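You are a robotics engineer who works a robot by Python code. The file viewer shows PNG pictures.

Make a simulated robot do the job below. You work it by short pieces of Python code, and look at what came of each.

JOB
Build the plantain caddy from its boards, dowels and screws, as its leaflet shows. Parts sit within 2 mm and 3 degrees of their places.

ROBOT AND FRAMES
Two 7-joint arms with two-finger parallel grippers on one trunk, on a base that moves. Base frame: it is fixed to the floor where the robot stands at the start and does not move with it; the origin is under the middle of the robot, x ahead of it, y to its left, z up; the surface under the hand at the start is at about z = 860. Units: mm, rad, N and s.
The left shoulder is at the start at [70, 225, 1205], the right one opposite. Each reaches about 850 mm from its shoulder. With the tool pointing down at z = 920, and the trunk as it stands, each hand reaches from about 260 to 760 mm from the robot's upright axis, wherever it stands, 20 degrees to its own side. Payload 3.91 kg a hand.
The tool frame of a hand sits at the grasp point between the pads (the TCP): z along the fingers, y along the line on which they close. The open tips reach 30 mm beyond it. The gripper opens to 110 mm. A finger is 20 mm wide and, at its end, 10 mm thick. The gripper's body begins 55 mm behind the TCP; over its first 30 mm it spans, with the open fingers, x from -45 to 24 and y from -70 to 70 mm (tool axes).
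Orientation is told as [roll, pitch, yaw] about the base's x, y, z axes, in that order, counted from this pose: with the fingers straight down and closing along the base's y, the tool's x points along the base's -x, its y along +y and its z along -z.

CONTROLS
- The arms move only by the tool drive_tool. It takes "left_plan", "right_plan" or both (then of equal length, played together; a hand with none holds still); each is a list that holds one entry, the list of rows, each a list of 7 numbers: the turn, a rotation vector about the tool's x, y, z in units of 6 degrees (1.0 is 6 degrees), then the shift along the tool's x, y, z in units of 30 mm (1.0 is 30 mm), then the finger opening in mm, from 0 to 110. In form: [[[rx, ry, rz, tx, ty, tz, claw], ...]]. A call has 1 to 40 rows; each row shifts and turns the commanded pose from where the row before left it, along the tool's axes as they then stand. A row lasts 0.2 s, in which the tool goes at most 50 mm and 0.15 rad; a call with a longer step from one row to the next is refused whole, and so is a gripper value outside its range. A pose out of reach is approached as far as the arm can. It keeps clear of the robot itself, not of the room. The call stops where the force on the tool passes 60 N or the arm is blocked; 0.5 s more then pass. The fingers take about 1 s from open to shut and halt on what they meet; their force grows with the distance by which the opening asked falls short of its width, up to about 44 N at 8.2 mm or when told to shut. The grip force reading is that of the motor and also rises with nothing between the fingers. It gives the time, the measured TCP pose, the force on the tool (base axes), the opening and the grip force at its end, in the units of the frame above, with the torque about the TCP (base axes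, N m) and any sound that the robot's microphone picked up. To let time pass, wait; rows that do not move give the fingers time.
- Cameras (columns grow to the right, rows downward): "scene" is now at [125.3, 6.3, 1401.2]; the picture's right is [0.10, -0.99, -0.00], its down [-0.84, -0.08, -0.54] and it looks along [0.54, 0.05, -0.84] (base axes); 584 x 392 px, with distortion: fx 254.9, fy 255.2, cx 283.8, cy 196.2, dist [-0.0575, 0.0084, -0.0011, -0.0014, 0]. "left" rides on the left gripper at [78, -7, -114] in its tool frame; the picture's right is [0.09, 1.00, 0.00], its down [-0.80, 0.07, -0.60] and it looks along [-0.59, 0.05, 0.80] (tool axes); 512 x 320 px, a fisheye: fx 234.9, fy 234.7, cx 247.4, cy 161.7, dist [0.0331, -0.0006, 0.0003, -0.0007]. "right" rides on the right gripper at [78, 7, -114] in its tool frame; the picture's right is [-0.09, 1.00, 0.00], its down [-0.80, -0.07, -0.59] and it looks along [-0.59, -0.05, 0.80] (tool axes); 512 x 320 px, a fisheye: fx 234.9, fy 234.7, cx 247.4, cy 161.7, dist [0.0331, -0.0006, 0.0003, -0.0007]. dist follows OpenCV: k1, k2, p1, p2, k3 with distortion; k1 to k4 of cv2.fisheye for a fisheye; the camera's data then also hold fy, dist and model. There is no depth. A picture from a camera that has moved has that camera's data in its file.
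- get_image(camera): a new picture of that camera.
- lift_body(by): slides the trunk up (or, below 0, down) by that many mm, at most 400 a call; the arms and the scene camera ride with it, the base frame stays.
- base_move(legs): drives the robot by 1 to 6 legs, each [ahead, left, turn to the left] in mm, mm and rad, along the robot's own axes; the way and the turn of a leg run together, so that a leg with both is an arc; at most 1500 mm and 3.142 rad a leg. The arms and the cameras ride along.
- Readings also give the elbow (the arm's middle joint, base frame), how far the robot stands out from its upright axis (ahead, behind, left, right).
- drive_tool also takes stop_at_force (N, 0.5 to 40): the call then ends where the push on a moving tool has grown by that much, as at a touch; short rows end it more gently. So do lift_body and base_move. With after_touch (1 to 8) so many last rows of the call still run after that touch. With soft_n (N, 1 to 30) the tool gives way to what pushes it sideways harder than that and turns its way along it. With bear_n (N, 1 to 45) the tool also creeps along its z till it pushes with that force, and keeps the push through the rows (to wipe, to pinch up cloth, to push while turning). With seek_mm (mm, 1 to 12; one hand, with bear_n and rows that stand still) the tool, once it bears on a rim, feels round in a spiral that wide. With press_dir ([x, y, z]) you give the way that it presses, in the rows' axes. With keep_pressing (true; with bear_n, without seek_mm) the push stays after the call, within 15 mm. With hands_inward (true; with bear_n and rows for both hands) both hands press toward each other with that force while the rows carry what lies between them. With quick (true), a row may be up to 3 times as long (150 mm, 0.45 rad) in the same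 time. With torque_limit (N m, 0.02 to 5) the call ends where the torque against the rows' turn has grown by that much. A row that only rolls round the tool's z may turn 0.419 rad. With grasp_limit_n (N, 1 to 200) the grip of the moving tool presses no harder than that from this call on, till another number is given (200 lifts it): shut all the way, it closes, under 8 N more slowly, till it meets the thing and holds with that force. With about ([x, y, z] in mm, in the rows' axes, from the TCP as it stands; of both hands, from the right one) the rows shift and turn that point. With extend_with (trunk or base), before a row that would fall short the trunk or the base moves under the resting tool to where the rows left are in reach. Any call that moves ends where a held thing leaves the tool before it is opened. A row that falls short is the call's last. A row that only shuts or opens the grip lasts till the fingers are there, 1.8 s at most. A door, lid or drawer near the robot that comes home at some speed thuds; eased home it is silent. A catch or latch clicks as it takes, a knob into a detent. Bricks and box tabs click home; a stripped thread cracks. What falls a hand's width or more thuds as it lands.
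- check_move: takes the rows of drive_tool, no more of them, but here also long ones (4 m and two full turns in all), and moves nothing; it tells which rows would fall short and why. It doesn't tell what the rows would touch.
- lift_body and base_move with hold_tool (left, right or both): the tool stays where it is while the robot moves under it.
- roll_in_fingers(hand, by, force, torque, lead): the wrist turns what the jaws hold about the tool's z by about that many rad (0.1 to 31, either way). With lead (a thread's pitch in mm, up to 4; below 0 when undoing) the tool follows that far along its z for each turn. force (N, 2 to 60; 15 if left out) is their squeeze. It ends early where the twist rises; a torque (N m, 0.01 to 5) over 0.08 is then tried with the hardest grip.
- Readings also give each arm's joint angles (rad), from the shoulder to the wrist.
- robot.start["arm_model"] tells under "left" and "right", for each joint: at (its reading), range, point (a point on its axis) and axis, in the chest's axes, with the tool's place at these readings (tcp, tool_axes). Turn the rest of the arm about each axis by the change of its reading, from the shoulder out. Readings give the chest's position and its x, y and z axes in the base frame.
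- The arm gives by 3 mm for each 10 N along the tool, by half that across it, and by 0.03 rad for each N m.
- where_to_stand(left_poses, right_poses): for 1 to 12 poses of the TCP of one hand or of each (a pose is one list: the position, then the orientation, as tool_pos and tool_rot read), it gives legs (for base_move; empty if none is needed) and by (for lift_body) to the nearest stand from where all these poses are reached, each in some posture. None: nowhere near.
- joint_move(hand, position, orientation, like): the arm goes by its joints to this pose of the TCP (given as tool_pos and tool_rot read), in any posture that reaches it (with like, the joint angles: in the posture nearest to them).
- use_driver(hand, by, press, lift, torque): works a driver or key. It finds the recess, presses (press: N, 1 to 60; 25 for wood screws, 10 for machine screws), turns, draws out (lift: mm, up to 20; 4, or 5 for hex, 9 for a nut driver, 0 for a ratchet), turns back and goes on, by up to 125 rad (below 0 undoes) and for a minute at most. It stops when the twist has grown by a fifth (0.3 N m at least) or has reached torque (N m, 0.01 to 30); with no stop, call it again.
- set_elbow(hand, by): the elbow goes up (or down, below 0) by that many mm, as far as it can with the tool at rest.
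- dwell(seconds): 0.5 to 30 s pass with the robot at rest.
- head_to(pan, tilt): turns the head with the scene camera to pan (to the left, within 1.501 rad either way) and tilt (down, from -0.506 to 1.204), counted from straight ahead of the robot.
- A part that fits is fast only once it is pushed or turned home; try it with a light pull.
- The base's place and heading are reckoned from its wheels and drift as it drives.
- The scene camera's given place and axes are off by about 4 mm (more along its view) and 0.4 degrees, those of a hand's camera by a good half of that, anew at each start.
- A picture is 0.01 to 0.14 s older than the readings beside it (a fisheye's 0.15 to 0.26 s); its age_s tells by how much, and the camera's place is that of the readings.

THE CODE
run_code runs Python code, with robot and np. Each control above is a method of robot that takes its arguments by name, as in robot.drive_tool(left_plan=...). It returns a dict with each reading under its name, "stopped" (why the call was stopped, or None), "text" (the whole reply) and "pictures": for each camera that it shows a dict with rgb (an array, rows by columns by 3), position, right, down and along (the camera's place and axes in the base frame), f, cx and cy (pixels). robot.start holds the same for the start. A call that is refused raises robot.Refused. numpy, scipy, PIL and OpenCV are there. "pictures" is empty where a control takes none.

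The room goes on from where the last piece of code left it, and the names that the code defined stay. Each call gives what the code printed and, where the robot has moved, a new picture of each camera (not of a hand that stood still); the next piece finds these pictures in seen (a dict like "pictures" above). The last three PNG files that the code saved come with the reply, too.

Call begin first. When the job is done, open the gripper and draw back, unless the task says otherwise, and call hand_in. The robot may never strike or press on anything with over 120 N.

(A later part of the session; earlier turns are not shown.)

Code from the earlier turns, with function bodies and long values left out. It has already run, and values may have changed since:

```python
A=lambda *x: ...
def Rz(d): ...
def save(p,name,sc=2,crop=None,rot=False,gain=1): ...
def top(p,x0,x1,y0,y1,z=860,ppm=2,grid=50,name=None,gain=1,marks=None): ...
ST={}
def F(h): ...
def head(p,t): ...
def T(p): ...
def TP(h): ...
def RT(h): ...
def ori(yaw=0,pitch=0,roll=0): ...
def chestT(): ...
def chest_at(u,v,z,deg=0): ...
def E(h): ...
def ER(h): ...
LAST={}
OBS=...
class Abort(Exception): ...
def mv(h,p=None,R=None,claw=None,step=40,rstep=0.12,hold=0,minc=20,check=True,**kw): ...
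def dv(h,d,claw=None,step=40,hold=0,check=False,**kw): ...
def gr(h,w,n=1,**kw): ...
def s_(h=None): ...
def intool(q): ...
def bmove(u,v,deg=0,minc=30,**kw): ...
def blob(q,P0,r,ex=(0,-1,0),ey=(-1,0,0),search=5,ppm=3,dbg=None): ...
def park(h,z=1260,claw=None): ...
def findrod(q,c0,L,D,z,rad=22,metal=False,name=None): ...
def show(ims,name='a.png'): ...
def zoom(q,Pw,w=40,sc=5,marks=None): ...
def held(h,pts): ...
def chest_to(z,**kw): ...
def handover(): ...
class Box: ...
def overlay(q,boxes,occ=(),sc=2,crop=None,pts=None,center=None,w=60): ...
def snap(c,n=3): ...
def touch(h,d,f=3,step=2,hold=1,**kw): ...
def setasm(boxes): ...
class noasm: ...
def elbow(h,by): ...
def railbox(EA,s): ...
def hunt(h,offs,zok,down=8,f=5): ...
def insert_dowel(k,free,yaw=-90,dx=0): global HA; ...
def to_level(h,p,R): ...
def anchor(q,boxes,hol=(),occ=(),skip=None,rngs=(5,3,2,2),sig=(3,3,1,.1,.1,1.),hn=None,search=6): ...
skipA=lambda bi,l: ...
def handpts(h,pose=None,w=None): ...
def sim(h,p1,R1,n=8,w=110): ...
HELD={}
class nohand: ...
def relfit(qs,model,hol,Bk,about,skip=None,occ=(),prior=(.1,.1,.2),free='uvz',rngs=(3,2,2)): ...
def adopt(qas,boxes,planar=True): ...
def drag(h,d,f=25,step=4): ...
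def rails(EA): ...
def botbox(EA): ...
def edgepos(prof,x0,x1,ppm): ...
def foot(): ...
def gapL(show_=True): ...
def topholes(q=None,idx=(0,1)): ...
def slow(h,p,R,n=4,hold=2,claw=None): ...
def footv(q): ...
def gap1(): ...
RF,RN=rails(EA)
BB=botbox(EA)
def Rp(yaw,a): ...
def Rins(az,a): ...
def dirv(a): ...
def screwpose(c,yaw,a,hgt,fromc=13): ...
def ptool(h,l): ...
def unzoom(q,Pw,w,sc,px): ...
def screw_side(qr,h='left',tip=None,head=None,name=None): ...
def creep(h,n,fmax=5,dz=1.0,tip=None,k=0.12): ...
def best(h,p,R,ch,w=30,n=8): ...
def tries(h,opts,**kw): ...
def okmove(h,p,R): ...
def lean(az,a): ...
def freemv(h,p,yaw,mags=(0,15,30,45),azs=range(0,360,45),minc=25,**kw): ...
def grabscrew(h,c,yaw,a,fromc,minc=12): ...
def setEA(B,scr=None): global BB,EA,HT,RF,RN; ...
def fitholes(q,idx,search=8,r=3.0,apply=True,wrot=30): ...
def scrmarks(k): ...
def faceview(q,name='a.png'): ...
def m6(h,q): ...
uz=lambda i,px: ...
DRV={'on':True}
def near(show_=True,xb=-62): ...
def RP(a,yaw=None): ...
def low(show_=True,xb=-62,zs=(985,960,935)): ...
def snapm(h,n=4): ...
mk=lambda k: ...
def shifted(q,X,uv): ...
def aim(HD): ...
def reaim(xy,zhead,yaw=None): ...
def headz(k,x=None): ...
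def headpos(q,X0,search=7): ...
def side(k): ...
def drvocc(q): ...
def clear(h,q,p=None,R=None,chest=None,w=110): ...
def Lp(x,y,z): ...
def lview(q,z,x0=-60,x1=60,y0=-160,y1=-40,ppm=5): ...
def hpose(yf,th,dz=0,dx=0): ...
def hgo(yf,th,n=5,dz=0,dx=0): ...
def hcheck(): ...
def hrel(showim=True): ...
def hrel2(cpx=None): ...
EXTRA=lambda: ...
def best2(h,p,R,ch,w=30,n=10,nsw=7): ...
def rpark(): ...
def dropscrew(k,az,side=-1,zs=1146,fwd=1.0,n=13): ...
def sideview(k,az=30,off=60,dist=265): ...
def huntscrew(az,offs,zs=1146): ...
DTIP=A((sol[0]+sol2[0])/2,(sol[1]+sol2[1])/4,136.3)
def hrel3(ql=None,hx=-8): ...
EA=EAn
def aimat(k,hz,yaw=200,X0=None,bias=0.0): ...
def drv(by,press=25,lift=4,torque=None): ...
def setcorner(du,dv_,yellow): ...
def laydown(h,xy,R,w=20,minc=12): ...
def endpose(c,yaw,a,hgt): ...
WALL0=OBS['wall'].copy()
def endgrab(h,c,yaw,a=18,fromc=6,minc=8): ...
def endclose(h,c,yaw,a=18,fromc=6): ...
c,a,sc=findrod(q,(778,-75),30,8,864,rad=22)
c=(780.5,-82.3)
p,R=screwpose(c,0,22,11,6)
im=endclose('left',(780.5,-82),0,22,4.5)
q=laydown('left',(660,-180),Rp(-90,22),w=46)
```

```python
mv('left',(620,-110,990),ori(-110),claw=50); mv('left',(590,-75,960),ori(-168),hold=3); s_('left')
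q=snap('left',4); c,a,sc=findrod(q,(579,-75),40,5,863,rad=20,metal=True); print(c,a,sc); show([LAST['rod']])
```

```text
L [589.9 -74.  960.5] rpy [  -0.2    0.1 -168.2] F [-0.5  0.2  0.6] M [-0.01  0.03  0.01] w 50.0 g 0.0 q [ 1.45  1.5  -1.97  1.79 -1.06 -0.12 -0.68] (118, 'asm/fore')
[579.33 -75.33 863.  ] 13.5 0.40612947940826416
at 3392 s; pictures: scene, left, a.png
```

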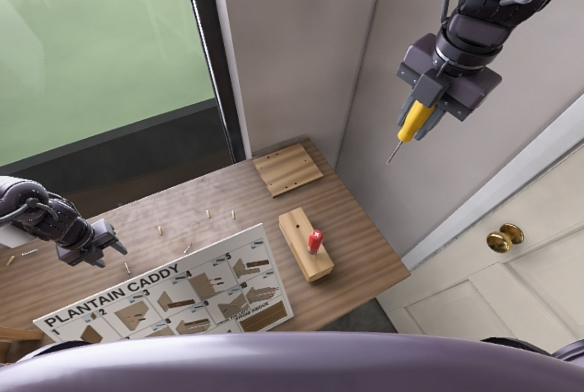

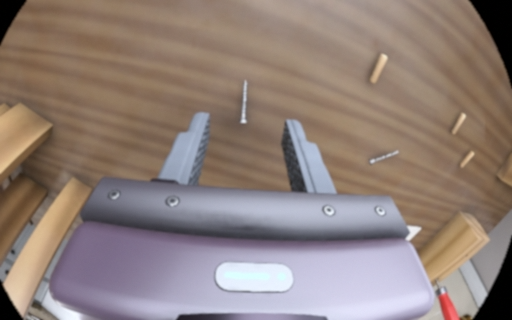

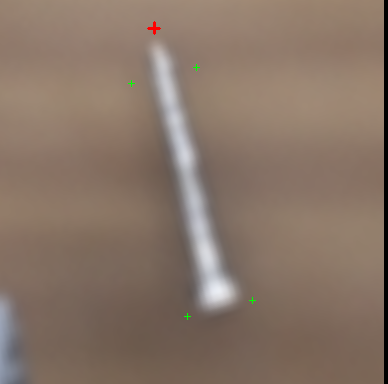

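```python
def plainpick(h,c,yaw,w=20):
    R=ori(yaw); mv(h,A(c[0],c[1],860+50),R,claw=w,step=15,hold=2); mv(h,A(c[0],c[1],860+36),R,step=6,hold=3,minc=10)
    s=touch(h,(0,0,-12),2.5,1); print('touch',TP(h).round(1),bool(s))
    if not s: raise Abort('no table')
    dv(h,(0,0,0.2),hold=1); gr(h,0); dv(h,(0,0,20),step=8,hold=2); s_(h); return zoom(intool(snap(h,3)),(0,0,28),40,5)
im=plainpick('left',(582,-74.6),193.5)
if ST['left_gripper_width']<1.5: raise Abort('nothing')
mv('left',(615,-70,915),ori(103))
q=laydown('left',(615,-70),ori(103),w=20)
print(findrod(q,(615,-70),40,5,863,rad=15,metal=True)); show([im,LAST['rod']])
```

```text
touch [580.1 -76.  889.5] True
L [582.8 -76.7 910.2] rpy [  -0.2    0.2 -166.3] F [-1.  -0.2 -0.2] M [0.05 0.02 0.02] w 2.8 g 23.3 q [ 1.32  1.42 -2.02  1.71 -0.88 -0.13 -0.65] (96, 'asm/fore')
down True 860.8
(array([614.33, -66.67, 863.  ]), np.float64(102.0), 0.36272722482681274)
at 3412 s; pictures: scene, left, a.png
```

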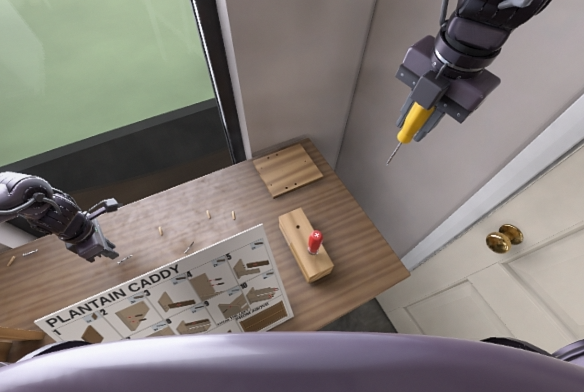

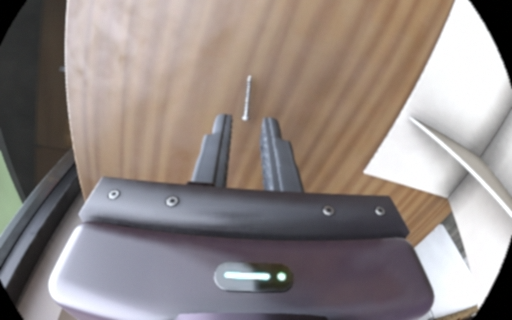

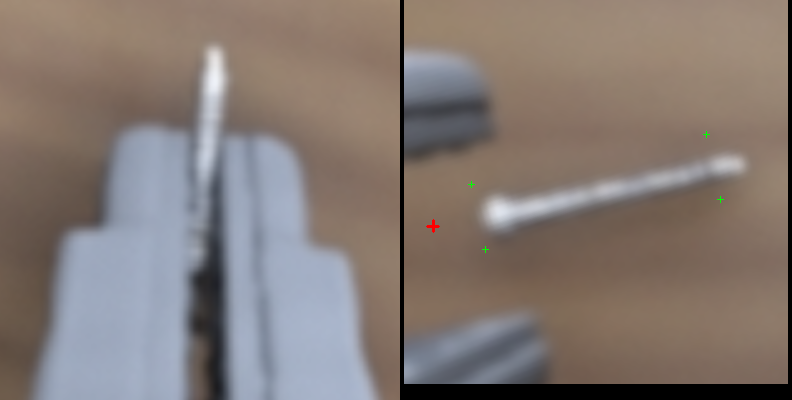

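```python
gr('left',30,grasp_limit_n=200); mv('left',(615,-70,1050),ori(170)); mv('left',(600,-70,1230),ori(-110)); park('left',1320)
R=ori(180); HB=A(469,-560,930)
print(best2('right',A(469,-560,1001),R,chestT(),w=26),best2('right',A(469,-560,1100),R,chestT(),w=26))
mv('right',A(475,-600,1250),ori(165)); mv('right',HB+A(8,0,45)-R@DTIP,R,hold=4,minc=10); s_('right')
q=snap('right',4); X,con,ro=blob(q,HB,4.5,search=10); print(X,con,ro); show([zoom(q,HB,50,5,[X,held('right',DTIP)])])
```

```text
[(0.31, (2, 'drv/driver'), [1.6, 0.3, -2.0, 1.6, -1.2, 0.0, -0.6])] [(0.31, (30, 'drv/driver'), [1.9, 0.3, -2.0, 1.8, -1.2, 0.2, -0.5])]
R [ 479.2 -561.  1112.1] rpy [  0.1  -0.1 180. ] F [-0.1  0.8 -1.5] M [-0.02  0.01 -0.03] w 26.4 g 44.0 q [ 2.13  0.15 -2.26  1.79 -0.88  0.42 -0.4 ] (42, 'drv/driver')
[ 470.09 -560.09  930.  ] 0.6152874878092895 0.031332101975840077
at 3428 s; pictures: scene, right, left, a.png
```

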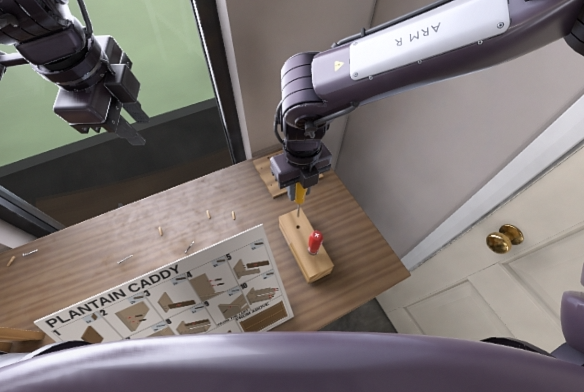

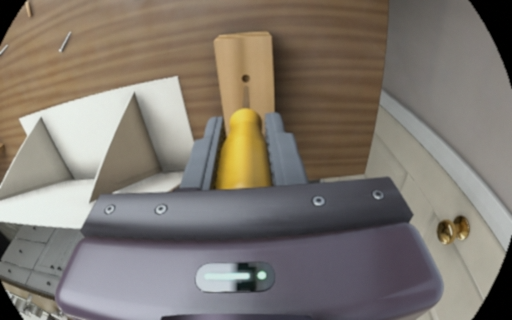

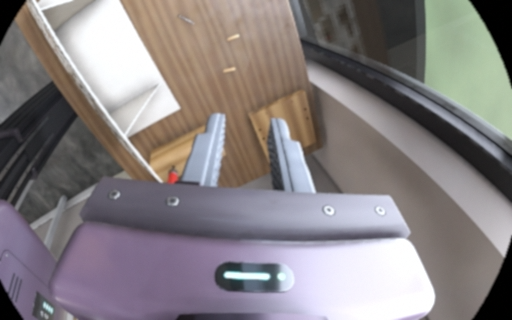

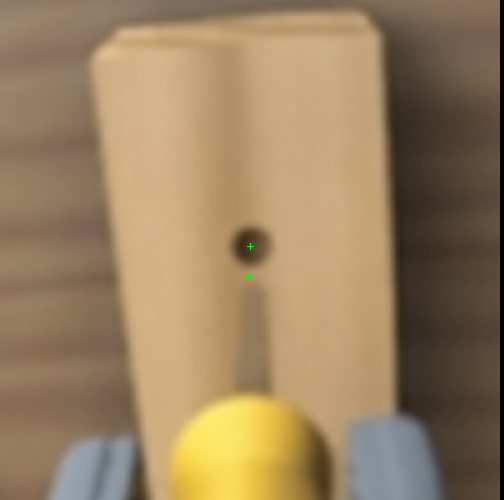

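```python
R=ori(180); d=X+A(0,0,5)-(q['tool'][0]+q['tool'][1]@DTIP); slow('right',E('right')+d,R,n=6,hold=3)
q=snap('right',4); print((q['tool'][0]+q['tool'][1]@DTIP).round(1)); show([zoom(q,X,25,10,[X,q['tool'][0]+q['tool'][1]@DTIP]),zoom(snap('scene'),X,25,10,[X])])
```

```text
[ 470.5 -559.8  935.4]
at 3430 s; pictures: scene, right, a.png
```

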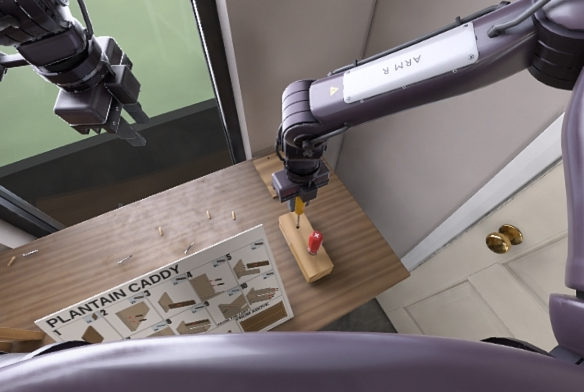

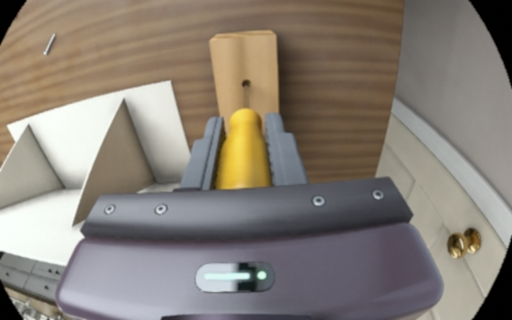

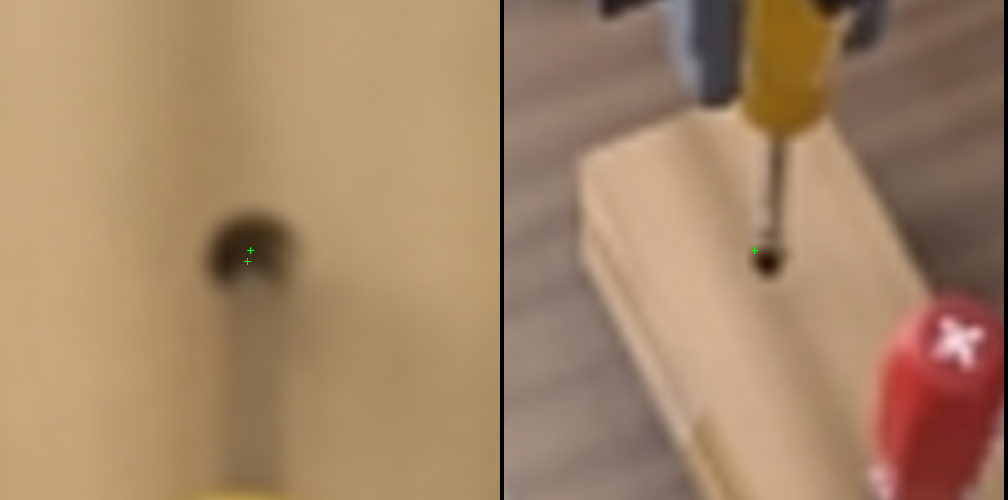

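```python
creep('right',6,4,dz=3,tip=DTIP,k=.25)
if (TP('right')+RT('right')@DTIP)[2]<922: creep('right',14,5,dz=3.5,tip=DTIP,k=.25)
s_('right')
```

```text
931.9 [-0.3 -0.1 -1. ]; 929.6 [ 0.5  1.1 -0.9]; 926.4 [-1.2 -0.5 -1. ]; 922.3 [-0.3 -0.2 -0.5]; 921.0 [0.3 0.  4.4]; 
920.9 [-0.2  0.5 13.6]; 
R [ 473.7 -558.1 1057.2] rpy [  0.   -0.2 179.9] F [-0.2  0.5 13.6] M [0.03 0.16 0.01] w 26.4 g 44.4 q [ 1.97  0.14 -2.26  1.75 -0.89  0.29 -0.43] (1, 'drv/driver')
at 3435 s; pictures: scene, right
```

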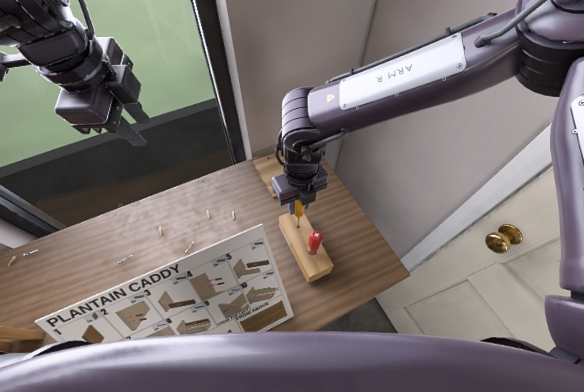

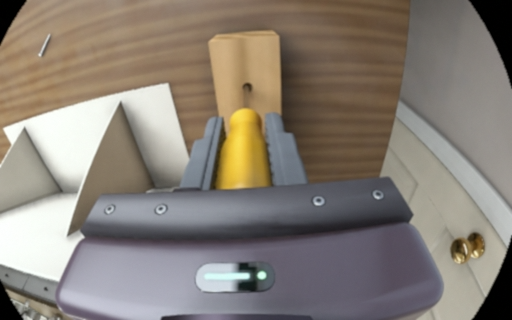

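```python
slow('right',E('right')+A(0,0,7),ER('right'),n=3,hold=3); s_('right'); print(E('right'))
q=snap('right',5); t=q['tool'][0]+q['tool'][1]@DTIP; print(t.round(1)); show([zoom(q,X,20,12,[X,t]),zoom(snap('scene',5),X,20,12)])
```

```text
R [ 473.4 -559.5 1058.6] rpy [  0.1  -0.1 180. ] F [-0.1 -0.4 -0.7] M [-0.02  0.01  0.01] w 26.4 g 44.1 q [ 1.98  0.15 -2.26  1.76 -0.89  0.28 -0.42] (2, 'drv/driver')
[ 473.71 -559.27 1059.94]
[ 469.6 -559.4  922.7]
at 3437 s; pictures: scene, a.png
```

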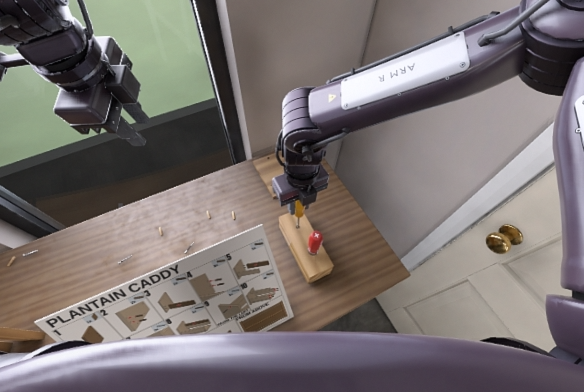

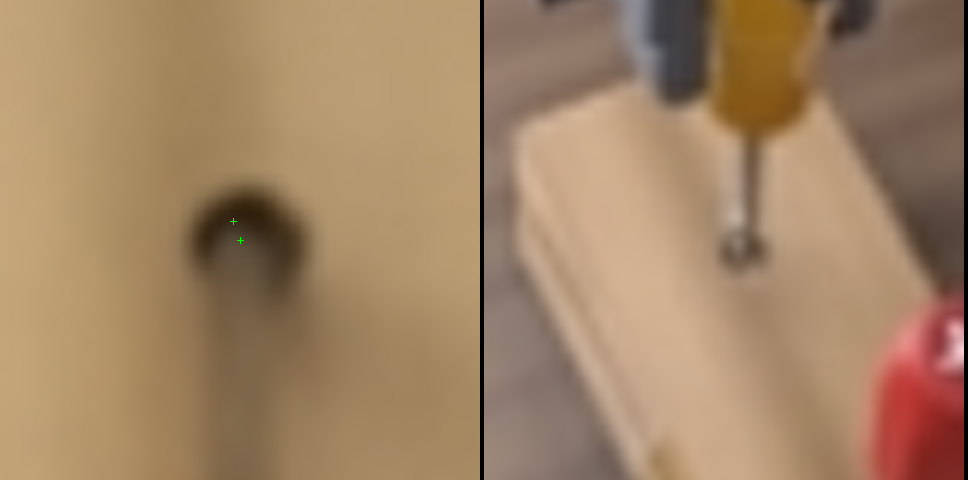

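```python
dv('right',(0,0,1.5),hold=1)
print(hunt('right',[(0,-1.2),(1.2,-1.2),(-1.2,-1.2),(0,-2.2),(1.5,0),(-1.5,0)],1053,down=10,f=3)); s_('right')
```

```text
(0, -1.2) z 1050.7 free [ 0.7 -0.1 -0.2] [-0.03  0.01 -0.02]
True
R [ 475.3 -560.1 1050.7] rpy [  0.1  -0.1 180. ] F [ 0.7 -0.1 -0.2] M [-0.03  0.01 -0.02] w 26.4 g 44.4 q [ 1.96  0.14 -2.27  1.75 -0.88  0.27 -0.43] (0, 'drv/driver')
at 3443 s; pictures: scene, right
```

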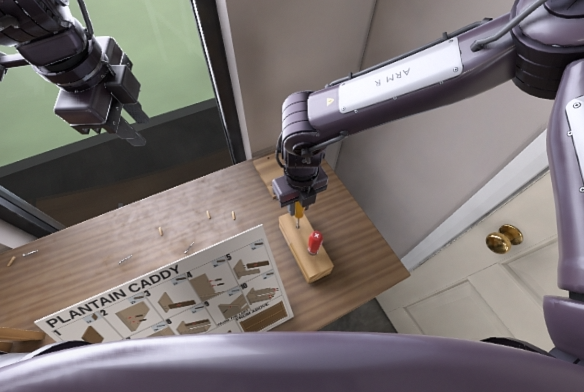

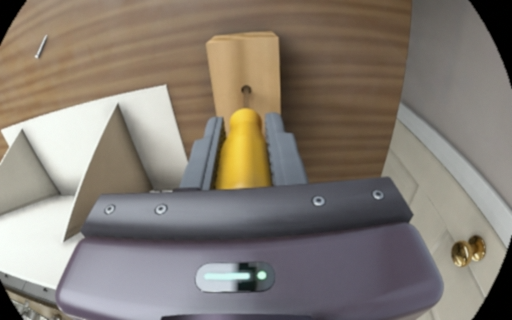

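```python
creep('right',12,4,dz=3.5,tip=DTIP,k=.25); 
if T(F('right'))[2]<3: creep('right',14,3,dz=1.2,tip=DTIP,k=.25)
s_('right')
```

```text
910.9 [ 0.1 -0.9 -0.8]; 906.5 [-0.6 -0.5 -1.1]; 903.6 [ 0.4  1.1 -0.4]; 899.2 [-0.   0.3 -0.7]; 896.8 [-1.1 -0.1 -0.7]; 892.3 [ 0.5  0.1 -1.1]; 888.7 [-0.8 -0.3 -0.9]; 886.2 [ 0.2 -0.4  0.6]; 881.7 [ 1.  -0.4 -0.9]; 878.9 [-0.8 -0.5 -1.1]; 875.3 [-0.5  0.1 -1.2]; 872.8 [ 0.8 -0.1 -1.5]; 
870.5 [ 0.1 -0.2 -0.8]; 869.8 [-0.2  0.4 -1.2]; 867.9 [ 0.  -0.3 -0.6]; 866.7 [ 0.5  0.6 -0.5]; 866.2 [ 0.1  1.2 -1.1]; 864.8 [-0.2  0.8 -0.7]; 864.5 [-1.2 -0.3  2.1]; 864.5 [-1.5 -0.5  4.8]; 
R [ 473.3 -559.3 1000.8] rpy [   0.    -0.1 -180. ] F [-1.5 -0.5  4.8] M [-0.06  0.12  0.01] w 26.4 g 44.1 q [ 1.81  0.13 -2.28  1.67 -0.88  0.18 -0.48] (0, 'drv/driver')
at 3461 s; pictures: scene, right
```

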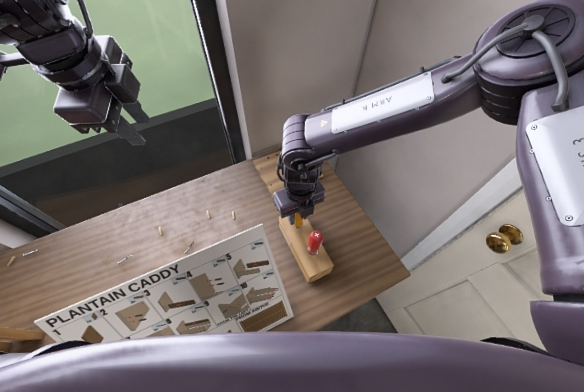

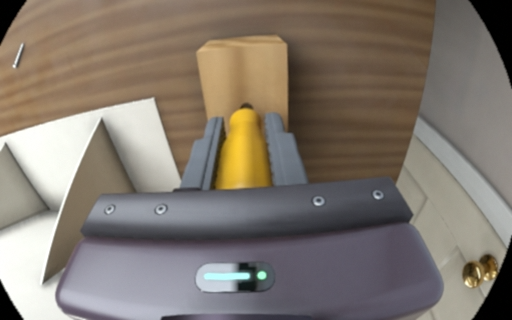

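```python
slow('right',E('right')+A(0,0,1.5),ER('right'),n=1,hold=2); PDRV=TP('right'); gr('right',55,2); dv('right',(0,0,110),step=20,hold=2)
DRV['on']=False; HELD['right']=None; setcorner(0,-2,True)
q0=snap('right',3)
mv('right',(600,-640,1110),Rp(185,-8),claw=90,hold=4); s_('right'); q=snap('right',4)
show([top(q,520,860,-830,-480,z=876,ppm=2.2,grid=50)]); save(q0,'b.png',2)
```

```text
Traceback (most recent call last):
  File "code285", line 4, in <module>
    mv('right',(600,-640,1110),Rp(185,-8),claw=90,hold=4); s_('right'); q=snap('right',4)
    ~~^^^^^^^^^^^^^^^^^^^^^^^^^^^^^^^^^^^^^^^^^^^^^^^^^^^
Abort: clearance (15, 'drv/fing')
at 3464 s; pictures: scene, right
```

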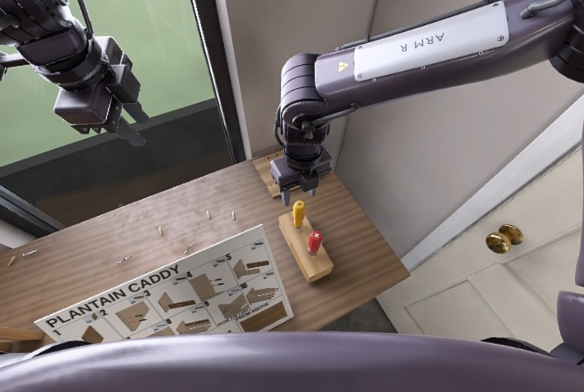

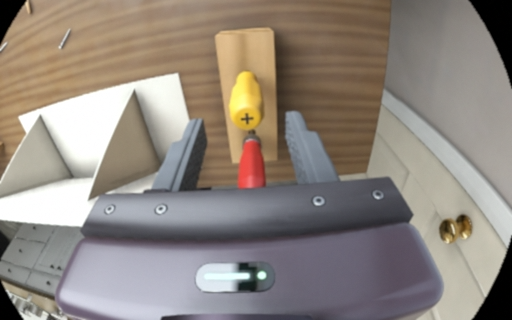

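```python
dv('right',(10,0,25)); 
tries('right',[((610,-640,1100),Rp(185,-15)),((590,-640,1120),Rp(185,-15))],claw=90,hold=4); s_('right'); q=snap('right',4)
show([top(q,520,860,-830,-480,z=876,ppm=2.2,grid=50)])
```

```text
R [ 607.3 -640.6 1100.1] rpy [   0.    15.  -174.8] F [-0.2  0.9 -0.2] M [-0.01  0.   -0.01] w 89.8 g 0.1 q [ 1.93  0.22 -2.25  1.41 -0.82  0.27 -0.83] (111, 'drv/fing')
at 3467 s; pictures: scene, right, a.png
```

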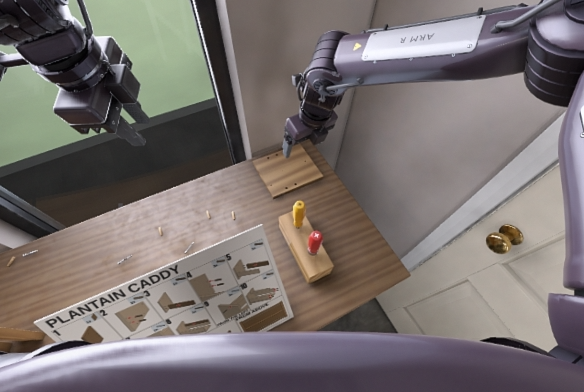

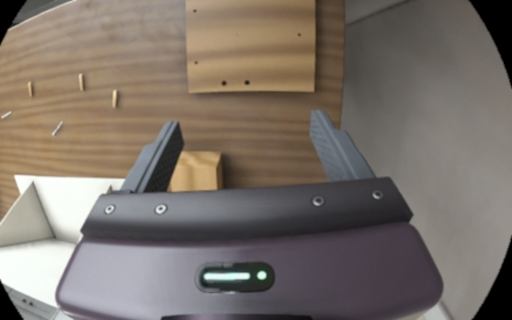

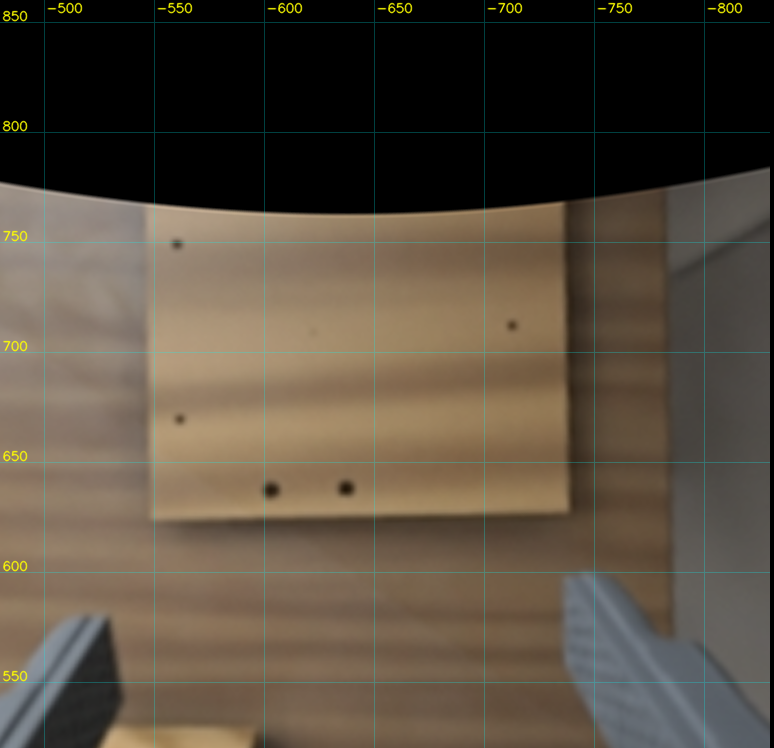

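```python
EB=Box((710.5,-642,868),Rz(1),(170,190,16))
mv('right',(560,-620,1220),ori(170),claw=40); park('right',1320)
OBS['wall']=WALL0.copy()
for c,yaw,a in (((748,265),-20,10),((748,265),70,0),((755,210),0,20)):
    p,R=screwpose(c,yaw,a,0,4)
    for b in ((90,-70,1330,-30),(90,-70,1400,-30),(-65,330,1300,-60),(-70,250,1300,-60),(-70,400,1250,-70)):
        print(c,yaw,b,best2('left',p,R,chest_at(*b),w=46,n=6))
```

```text
(748, 265) -20 (90, -70, 1330, -30) [(0.59, (17, 'wall/body'), [0.9, 1.4, -1.4, 1.2, -0.9, 0.1, 1.6])]
(748, 265) -20 (90, -70, 1400, -30) [(0.71, (17, 'wall/body'), [0.7, 1.2, -1.4, 1.0, -0.8, 0.1, 1.5])]
(748, 265) -20 (-65, 330, 1300, -60) []
(748, 265) -20 (-70, 250, 1300, -60) [(0.34, (17, 'wall/body'), [0.8, 1.3, -1.0, 0.7, -1.1, -0.0, 1.6])]
(748, 265) -20 (-70, 400, 1250, -70) [(0.23, (17, 'wall/body'), [1.0, 1.3, -1.0, 0.7, -1.2, -0.1, 1.8])]
(748, 265) 70 (90, -70, 1330, -30) [(0.42, (-52, 'asm/upper'), [0.4, 0.5, 0.9, 1.0, -1.0, -1.6, 1.7])]
(748, 265) 70 (90, -70, 1400, -30) [(0.32, (0, 'wall/body'), [0.4, 0.8, 0.1, 0.5, -1.1, -0.8, 2.2])]
(748, 265) 70 (-65, 330, 1300, -60) [(0.34, (0, 'wall/body'), [0.7, 0.8, 0.4, 0.4, -0.8, -1.3, 2.2])]
(748, 265) 70 (-70, 250, 1300, -60) [(0.14, (0, 'wall/body'), [0.8, 1.0, 0.3, 0.2, -1.0, -1.1, 2.3])]
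(748, 265) 70 (-70, 400, 1250, -70) [(0.39, (0, 'wall/body'), [0.6, 0.8, 0.8, 0.7, -0.6, -1.6, 2.0])]
(755, 210) 0 (90, -70, 1330, -30) [(0.76, (23, 'asm/fore'), [0.7, 1.5, -1.3, 1.5, -0.7, -0.2, 2.0])]
(755, 210) 0 (90, -70, 1400, -30) [(0.92, (31, 'wall/body'), [0.7, 1.3, -1.4, 1.3, -0.5, -0.2, 2.0])]
(755, 210) 0 (-65, 330, 1300, -60) []
(755, 210) 0 (-70, 250, 1300, -60) [(0.53, (14, 'asm/fore'), [0.9, 1.3, -1.2, 1.0, -0.9, -0.2, 2.2])]
(755, 210) 0 (-70, 400, 1250, -70) [(0.29, (31, 'wall/body'), [0.7, 1.2, -0.5, 0.8, -1.2, -0.6, 2.1])]
at 3473 s; pictures: scene, right
```

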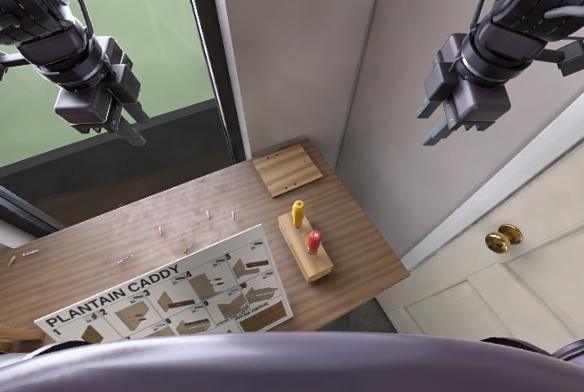

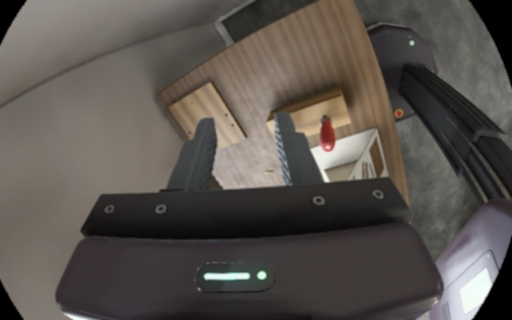

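```python
bmove(88,-75,-28); chest_to(1400); 
mv('left',(620,150,1260),Rp(-60,10),claw=60); mv('left',(690,215,1030),Rp(-20,20),hold=3); s_('left')
q=snap('left',4); show([top(q,680,840,130,330,z=863,ppm=4,grid=25)])
```

```text
base [ 85.73 -76.08 -28.24] None
Traceback (most recent call last):
  File "code288", line 2, in <module>
    mv('left',(620,150,1260),Rp(-60,10),claw=60); mv('left',(690,215,1030),Rp(-20,20),hold=3); s_('left')
                                                  ~~^^^^^^^^^^^^^^^^^^^^^^^^^^^^^^^^^^^^^^^^^
Abort: clearance (14, 'asm/cam')
at 3479 s; pictures: scene, right, left
```

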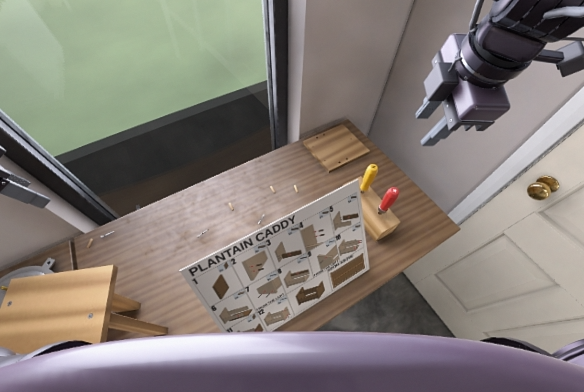

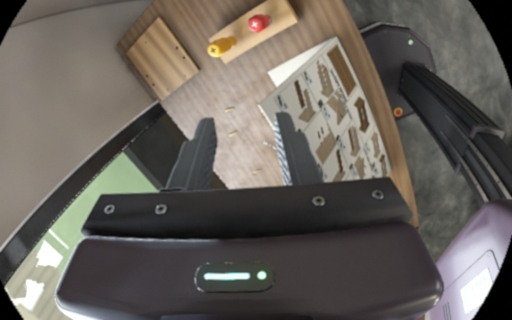

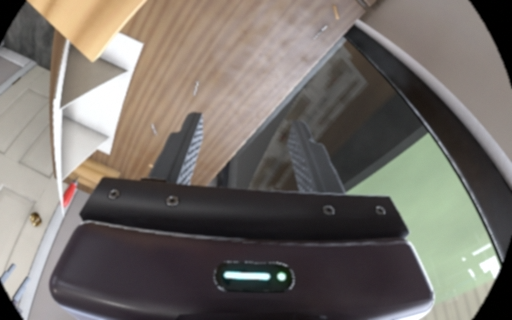

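```python
head(0.85,0.85); q=snap('scene',3); head(0,1.0)
show([overlay(q,[EA,RF,RN,BB],sc=2)]); top(q,600,850,50,380,z=862,ppm=3,grid=25,name='b.png')
```

```text
at 3482 s; pictures: scene, a.png, b.png
```

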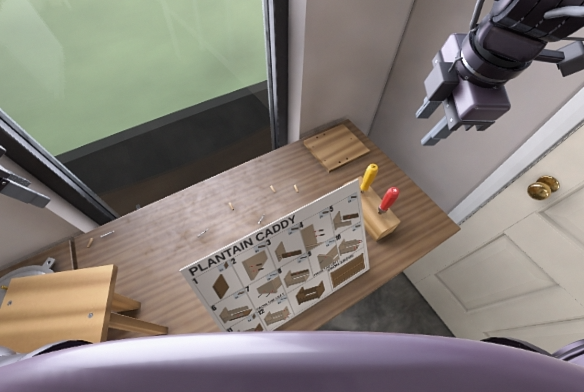

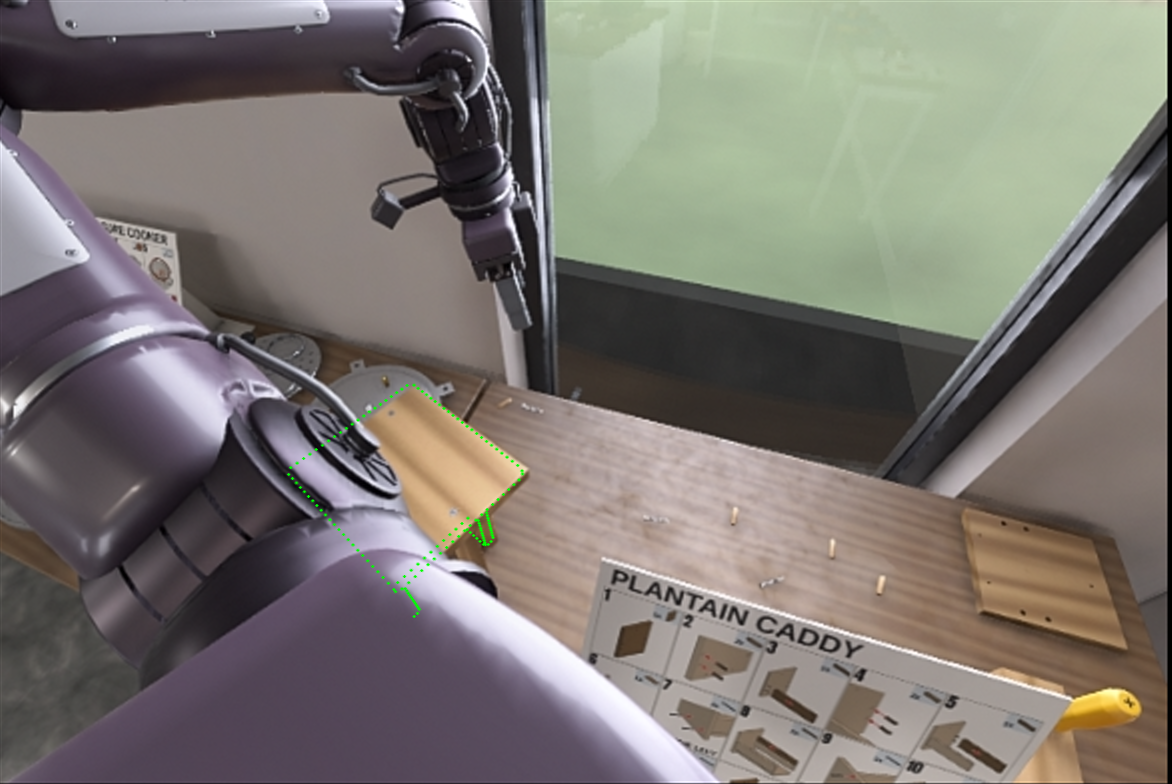

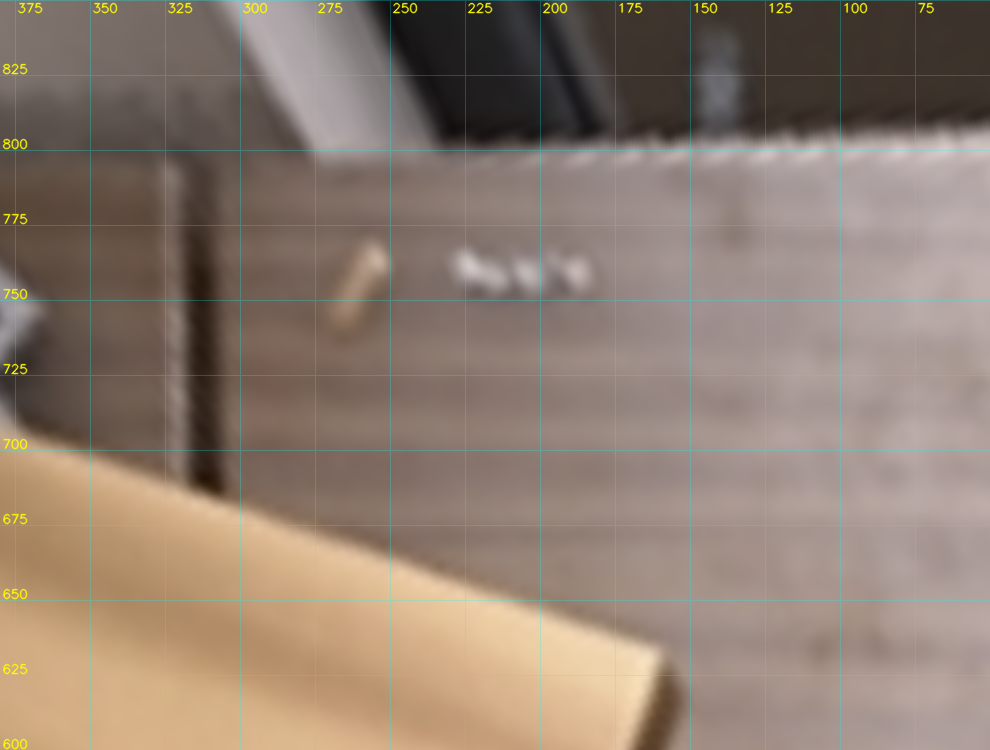

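```python
OBS['wall']=WALL0+A(-3,0,0)
tries('left',[((700,170,1200),Rp(-50,15)),((690,170,1180),Rp(-50,20))])
tries('left',[((728,225,1000),Rp(-28,15)),((720,215,1010),Rp(-35,12))])
p,R=screwpose((754,260),-25,14,50,12); mv('left',p,R,claw=40,hold=3,minc=12); s_('left')
q=snap('left',4); print(findrod(q,(754,260),30,8,864,rad=12)); show([LAST['rod'],top(q,700,820,170,310,z=863,ppm=4,grid=25)])
```

```text
L [745.1 266.5 939.6] rpy [  0.2 -14.  -25. ] F [ 0.1 -0.  -0.7] M [ 0.01 -0.05  0.02] w 39.8 g 0.0 q [ 0.16  1.26 -0.43  1.11 -0.97 -0.09  1.21] (25, 'wall/body')
(array([755.67, 261.67, 864.  ]), np.float64(151.5), 0.11274273693561554)
at 3487 s; pictures: scene, left, a.png
```

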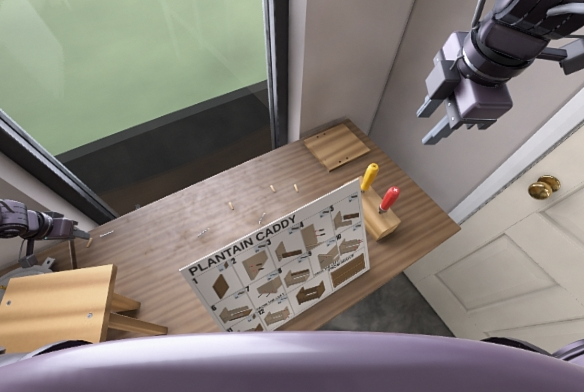

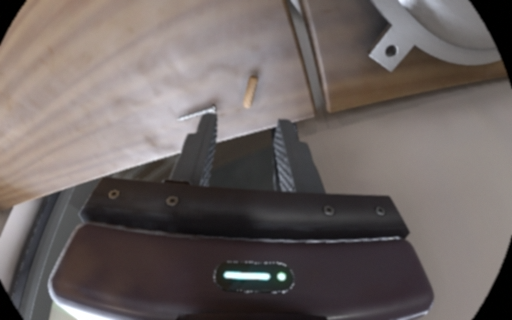

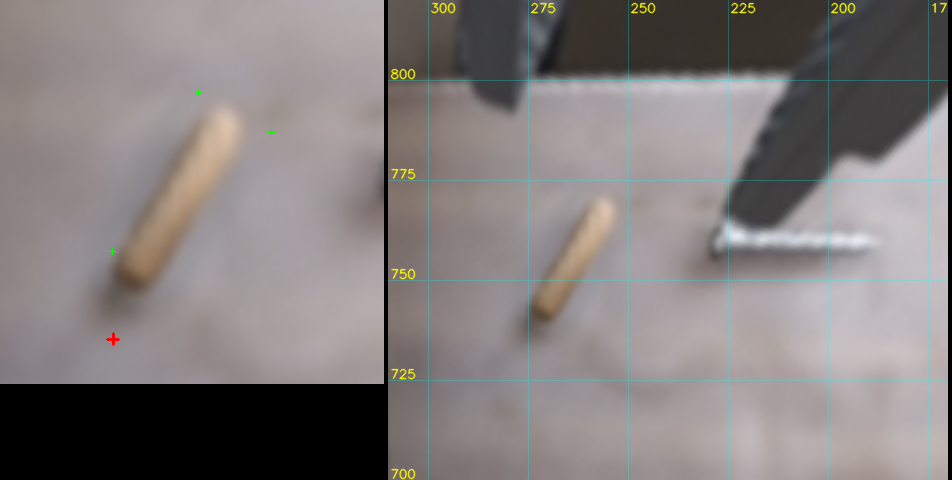

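```python
h='left'; c=(754.3,263.5); p,R=screwpose(c,-28.5,14,12,8); mv(h,p,R,claw=22,step=10,hold=3,minc=8)
im0=zoom(snap(h,3),A(*c,864),40,5,[A(*c,864)])
s=touch(h,(0,0,-18),2.5,1); print('touch',bool(s),(TP(h)+RT(h)@A(10,0,30)).round(1))
if not s or (TP(h)+RT(h)@A(10,0,30))[2]>863: show([im0]); raise Abort('touch')
dv(h,(0,0,0.2),hold=1); gr(h,0); dv(h,(-8,0,30),step=8,hold=2); s_(h); im=zoom(intool(snap(h,3)),(3,0,26),40,5); show([im0,im])
```

```text
touch True [747.8 267.3 859.5]
L [741.8 266.1 921.8] rpy [ -0.3 -14.  -28.5] F [-0.6  0.2  0. ] M [-0.03 -0.03  0.02] w 6.3 g 44.3 q [ 0.19  1.22 -0.46  1.05 -0.96 -0.07  1.1 ] (26, 'wall/body')
at 3495 s; pictures: scene, left, a.png
```

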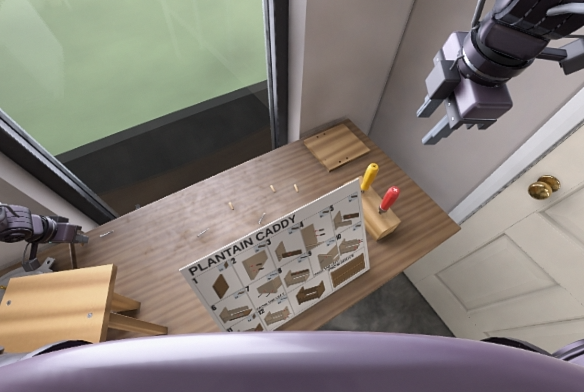

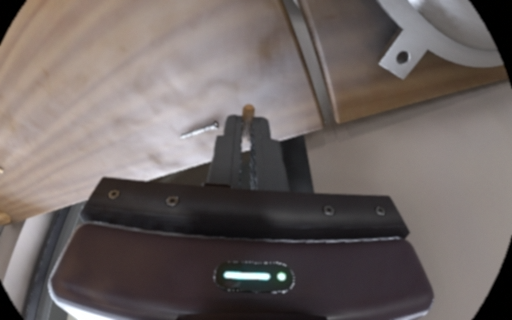

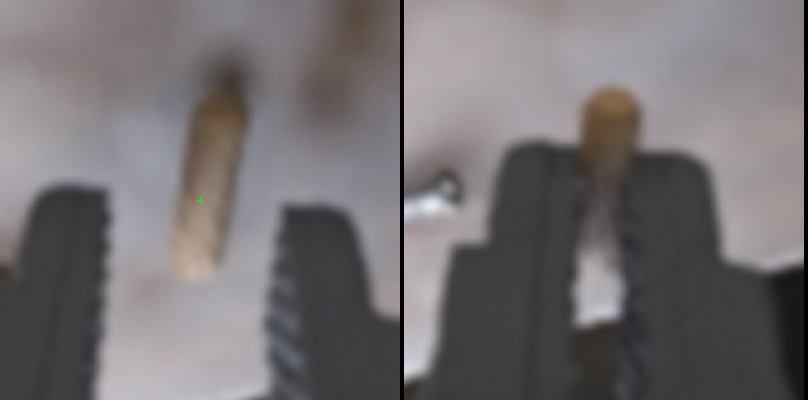

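```python
mv('left',(715,150,960),Rp(-28,14),minc=15); mv('left',(690,-50,950),Rp(-10,14),minc=15)
q=laydown('left',(680,-125),Rp(0,14),w=22)
print(findrod(q,(680,-125),30,8,864,rad=15)); show([LAST['rod']])
```

```text
Traceback (most recent call last):
  File "code292", line 1, in <module>
    mv('left',(715,150,960),Rp(-28,14),minc=15); mv('left',(690,-50,950),Rp(-10,14),minc=15)
                                                 ~~^^^^^^^^^^^^^^^^^^^^^^^^^^^^^^^^^^^^^^^^^
Abort: clearance (-1, 'asm/upper')
at 3496 s; pictures: scene, left
```

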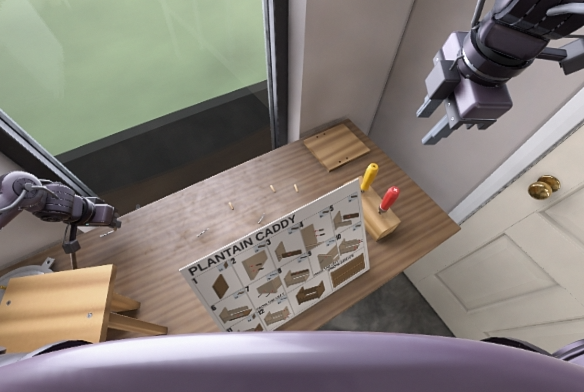

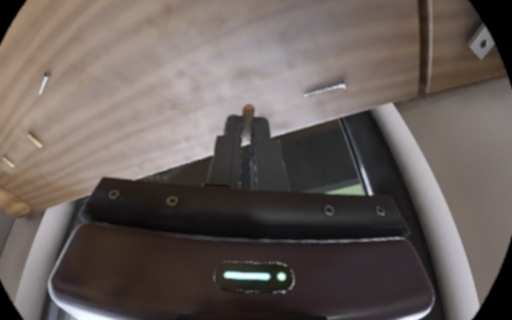

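```python
print(T(ST['left_elbow']).round()); elbow('left',110); s_('left')
mv('left',(700,40,960),Rp(-20,14),minc=20); print(T(ST['left_elbow']).round()); mv('left',(685,-100,950),Rp(-5,14),minc=20)
q=laydown('left',(680,-125),Rp(0,14),w=22)
print(findrod(q,(680,-125),30,8,864,rad=15)); show([LAST['rod']]); s_('left')
```

```text
[ 417.  321. 1293.]
elbow [ 471.  299. 1398.] [ 1.75  1.31 -2.44  1.54 -0.64  0.01  1.81] 
L [715.5 148.3 960. ] rpy [  0.1 -14.  -28.1] F [0.  0.1 0.3] M [-0.04  0.01  0.01] w 6.3 g 44.1 q [ 1.75  1.31 -2.44  1.54 -0.64  0.01  1.81] (53, 'wall/body')
[ 503.  258. 1379.]
down True 860.0
(array([ 685.67, -122.  ,  864.  ]), np.float64(171.0), 0.07957172393798828)
L [ 680.7 -125.2  953.6] rpy [  0.1 -14.2   0. ] F [-0.1  0.4 -0.1] M [0.03 0.03 0.  ] w 22.4 g 0.0 q [ 1.37  0.66 -1.9   1.42 -1.02 -0.33  2.81] (92, 'wall/body')
at 3510 s; pictures: scene, left, a.png
```

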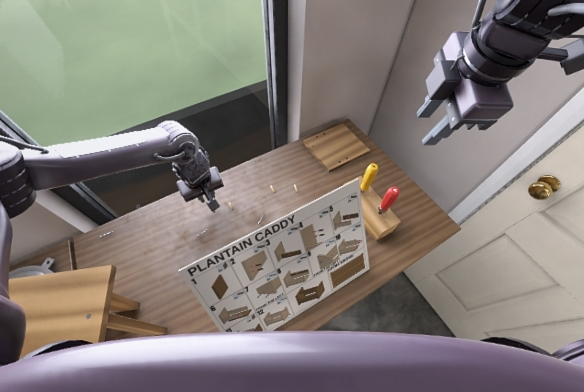

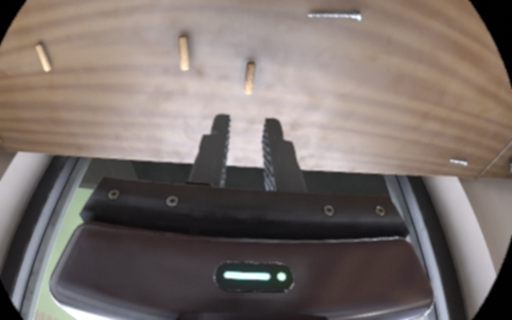

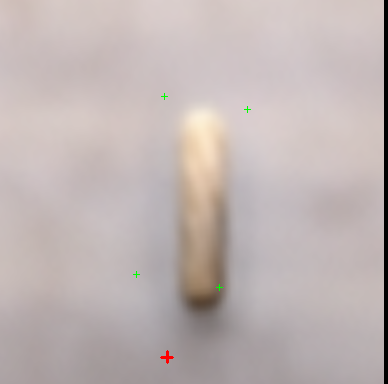

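```python
h='left'; mv(h,(700,40,960),Rp(-8,18),claw=14)
p,R=screwpose((759.5,208),0,25,40,-5); mv(h,p,R,hold=3,minc=10); s_(h)
q=snap(h,4); print(findrod(q,(759.5,208),40,5,863,rad=8,metal=True)); show([LAST['rod'],top(q,700,820,150,290,z=863,ppm=4,grid=25)])
```

```text
L [760.2 206.9 929.9] rpy [ -0.2 -24.9   0. ] F [ 0.1  0.3 -0.2] M [0.01 0.01 0.02] w 14.3 g 0.1 q [ 1.29  1.34 -2.06  1.38 -0.45 -0.17  2.13] (27, 'wall/fing')
(array([761.17, 209.33, 863.  ]), np.float64(90.0), 0.24436123669147491)
at 3515 s; pictures: scene, left, a.png
```

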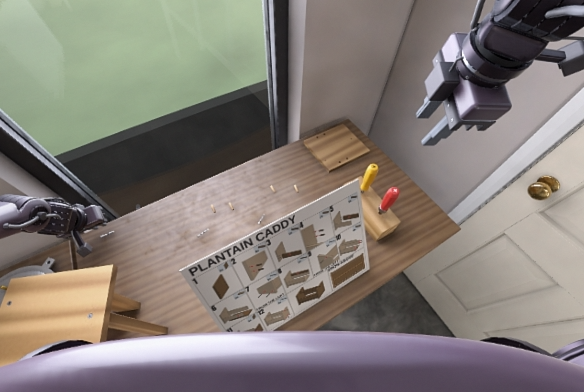

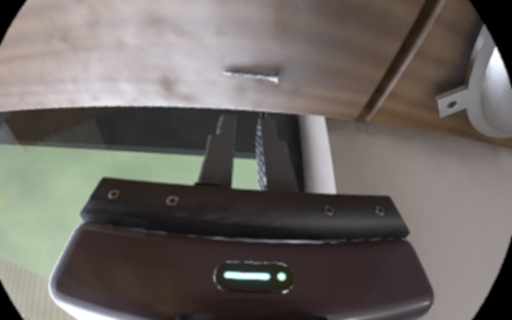

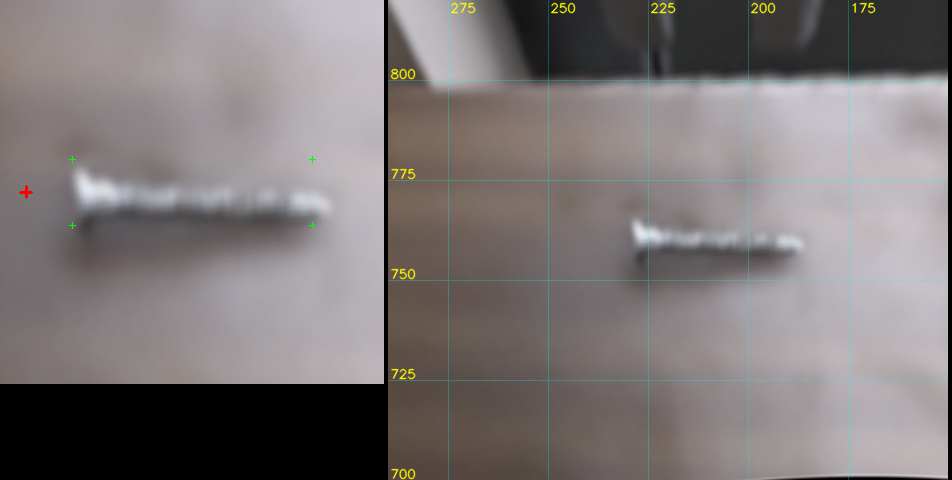

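```python
p,R=screwpose((759.5,208),0,25,12,-10); mv(h,p,R,step=8,hold=2,minc=5)
s=touch(h,(0,0,-16),2.5,1); print('touch',bool(s),(TP(h)+RT(h)@A(10,0,30)).round(1))
if not s or (TP(h)+RT(h)@A(10,0,30))[2]>862: raise Abort('touch')
dv(h,(0,0,0.5),hold=1); mv(h,E(h)+A(-70,0,0),None,step=2.5,hold=2,minc=5); s_(h)
dv(h,(8,0,0),step=3); dv(h,(0,0,45),step=12,hold=3)
q=snap(h,4); print(findrod(q,(695,208),40,5,863,rad=22,metal=True)); show([LAST['rod']])
```

```text
touch True [768.  207.2 860.5]
Traceback (most recent call last):
  File "code295", line 4, in <module>
    dv(h,(0,0,0.5),hold=1); mv(h,E(h)+A(-70,0,0),None,step=2.5,hold=2,minc=5); s_(h)
                            ~~^^^^^^^^^^^^^^^^^^^^^^^^^^^^^^^^^^^^^^^^^^^^^^^
Abort: clearance (0, 'asm/fore')
at 3520 s; pictures: scene, left
```

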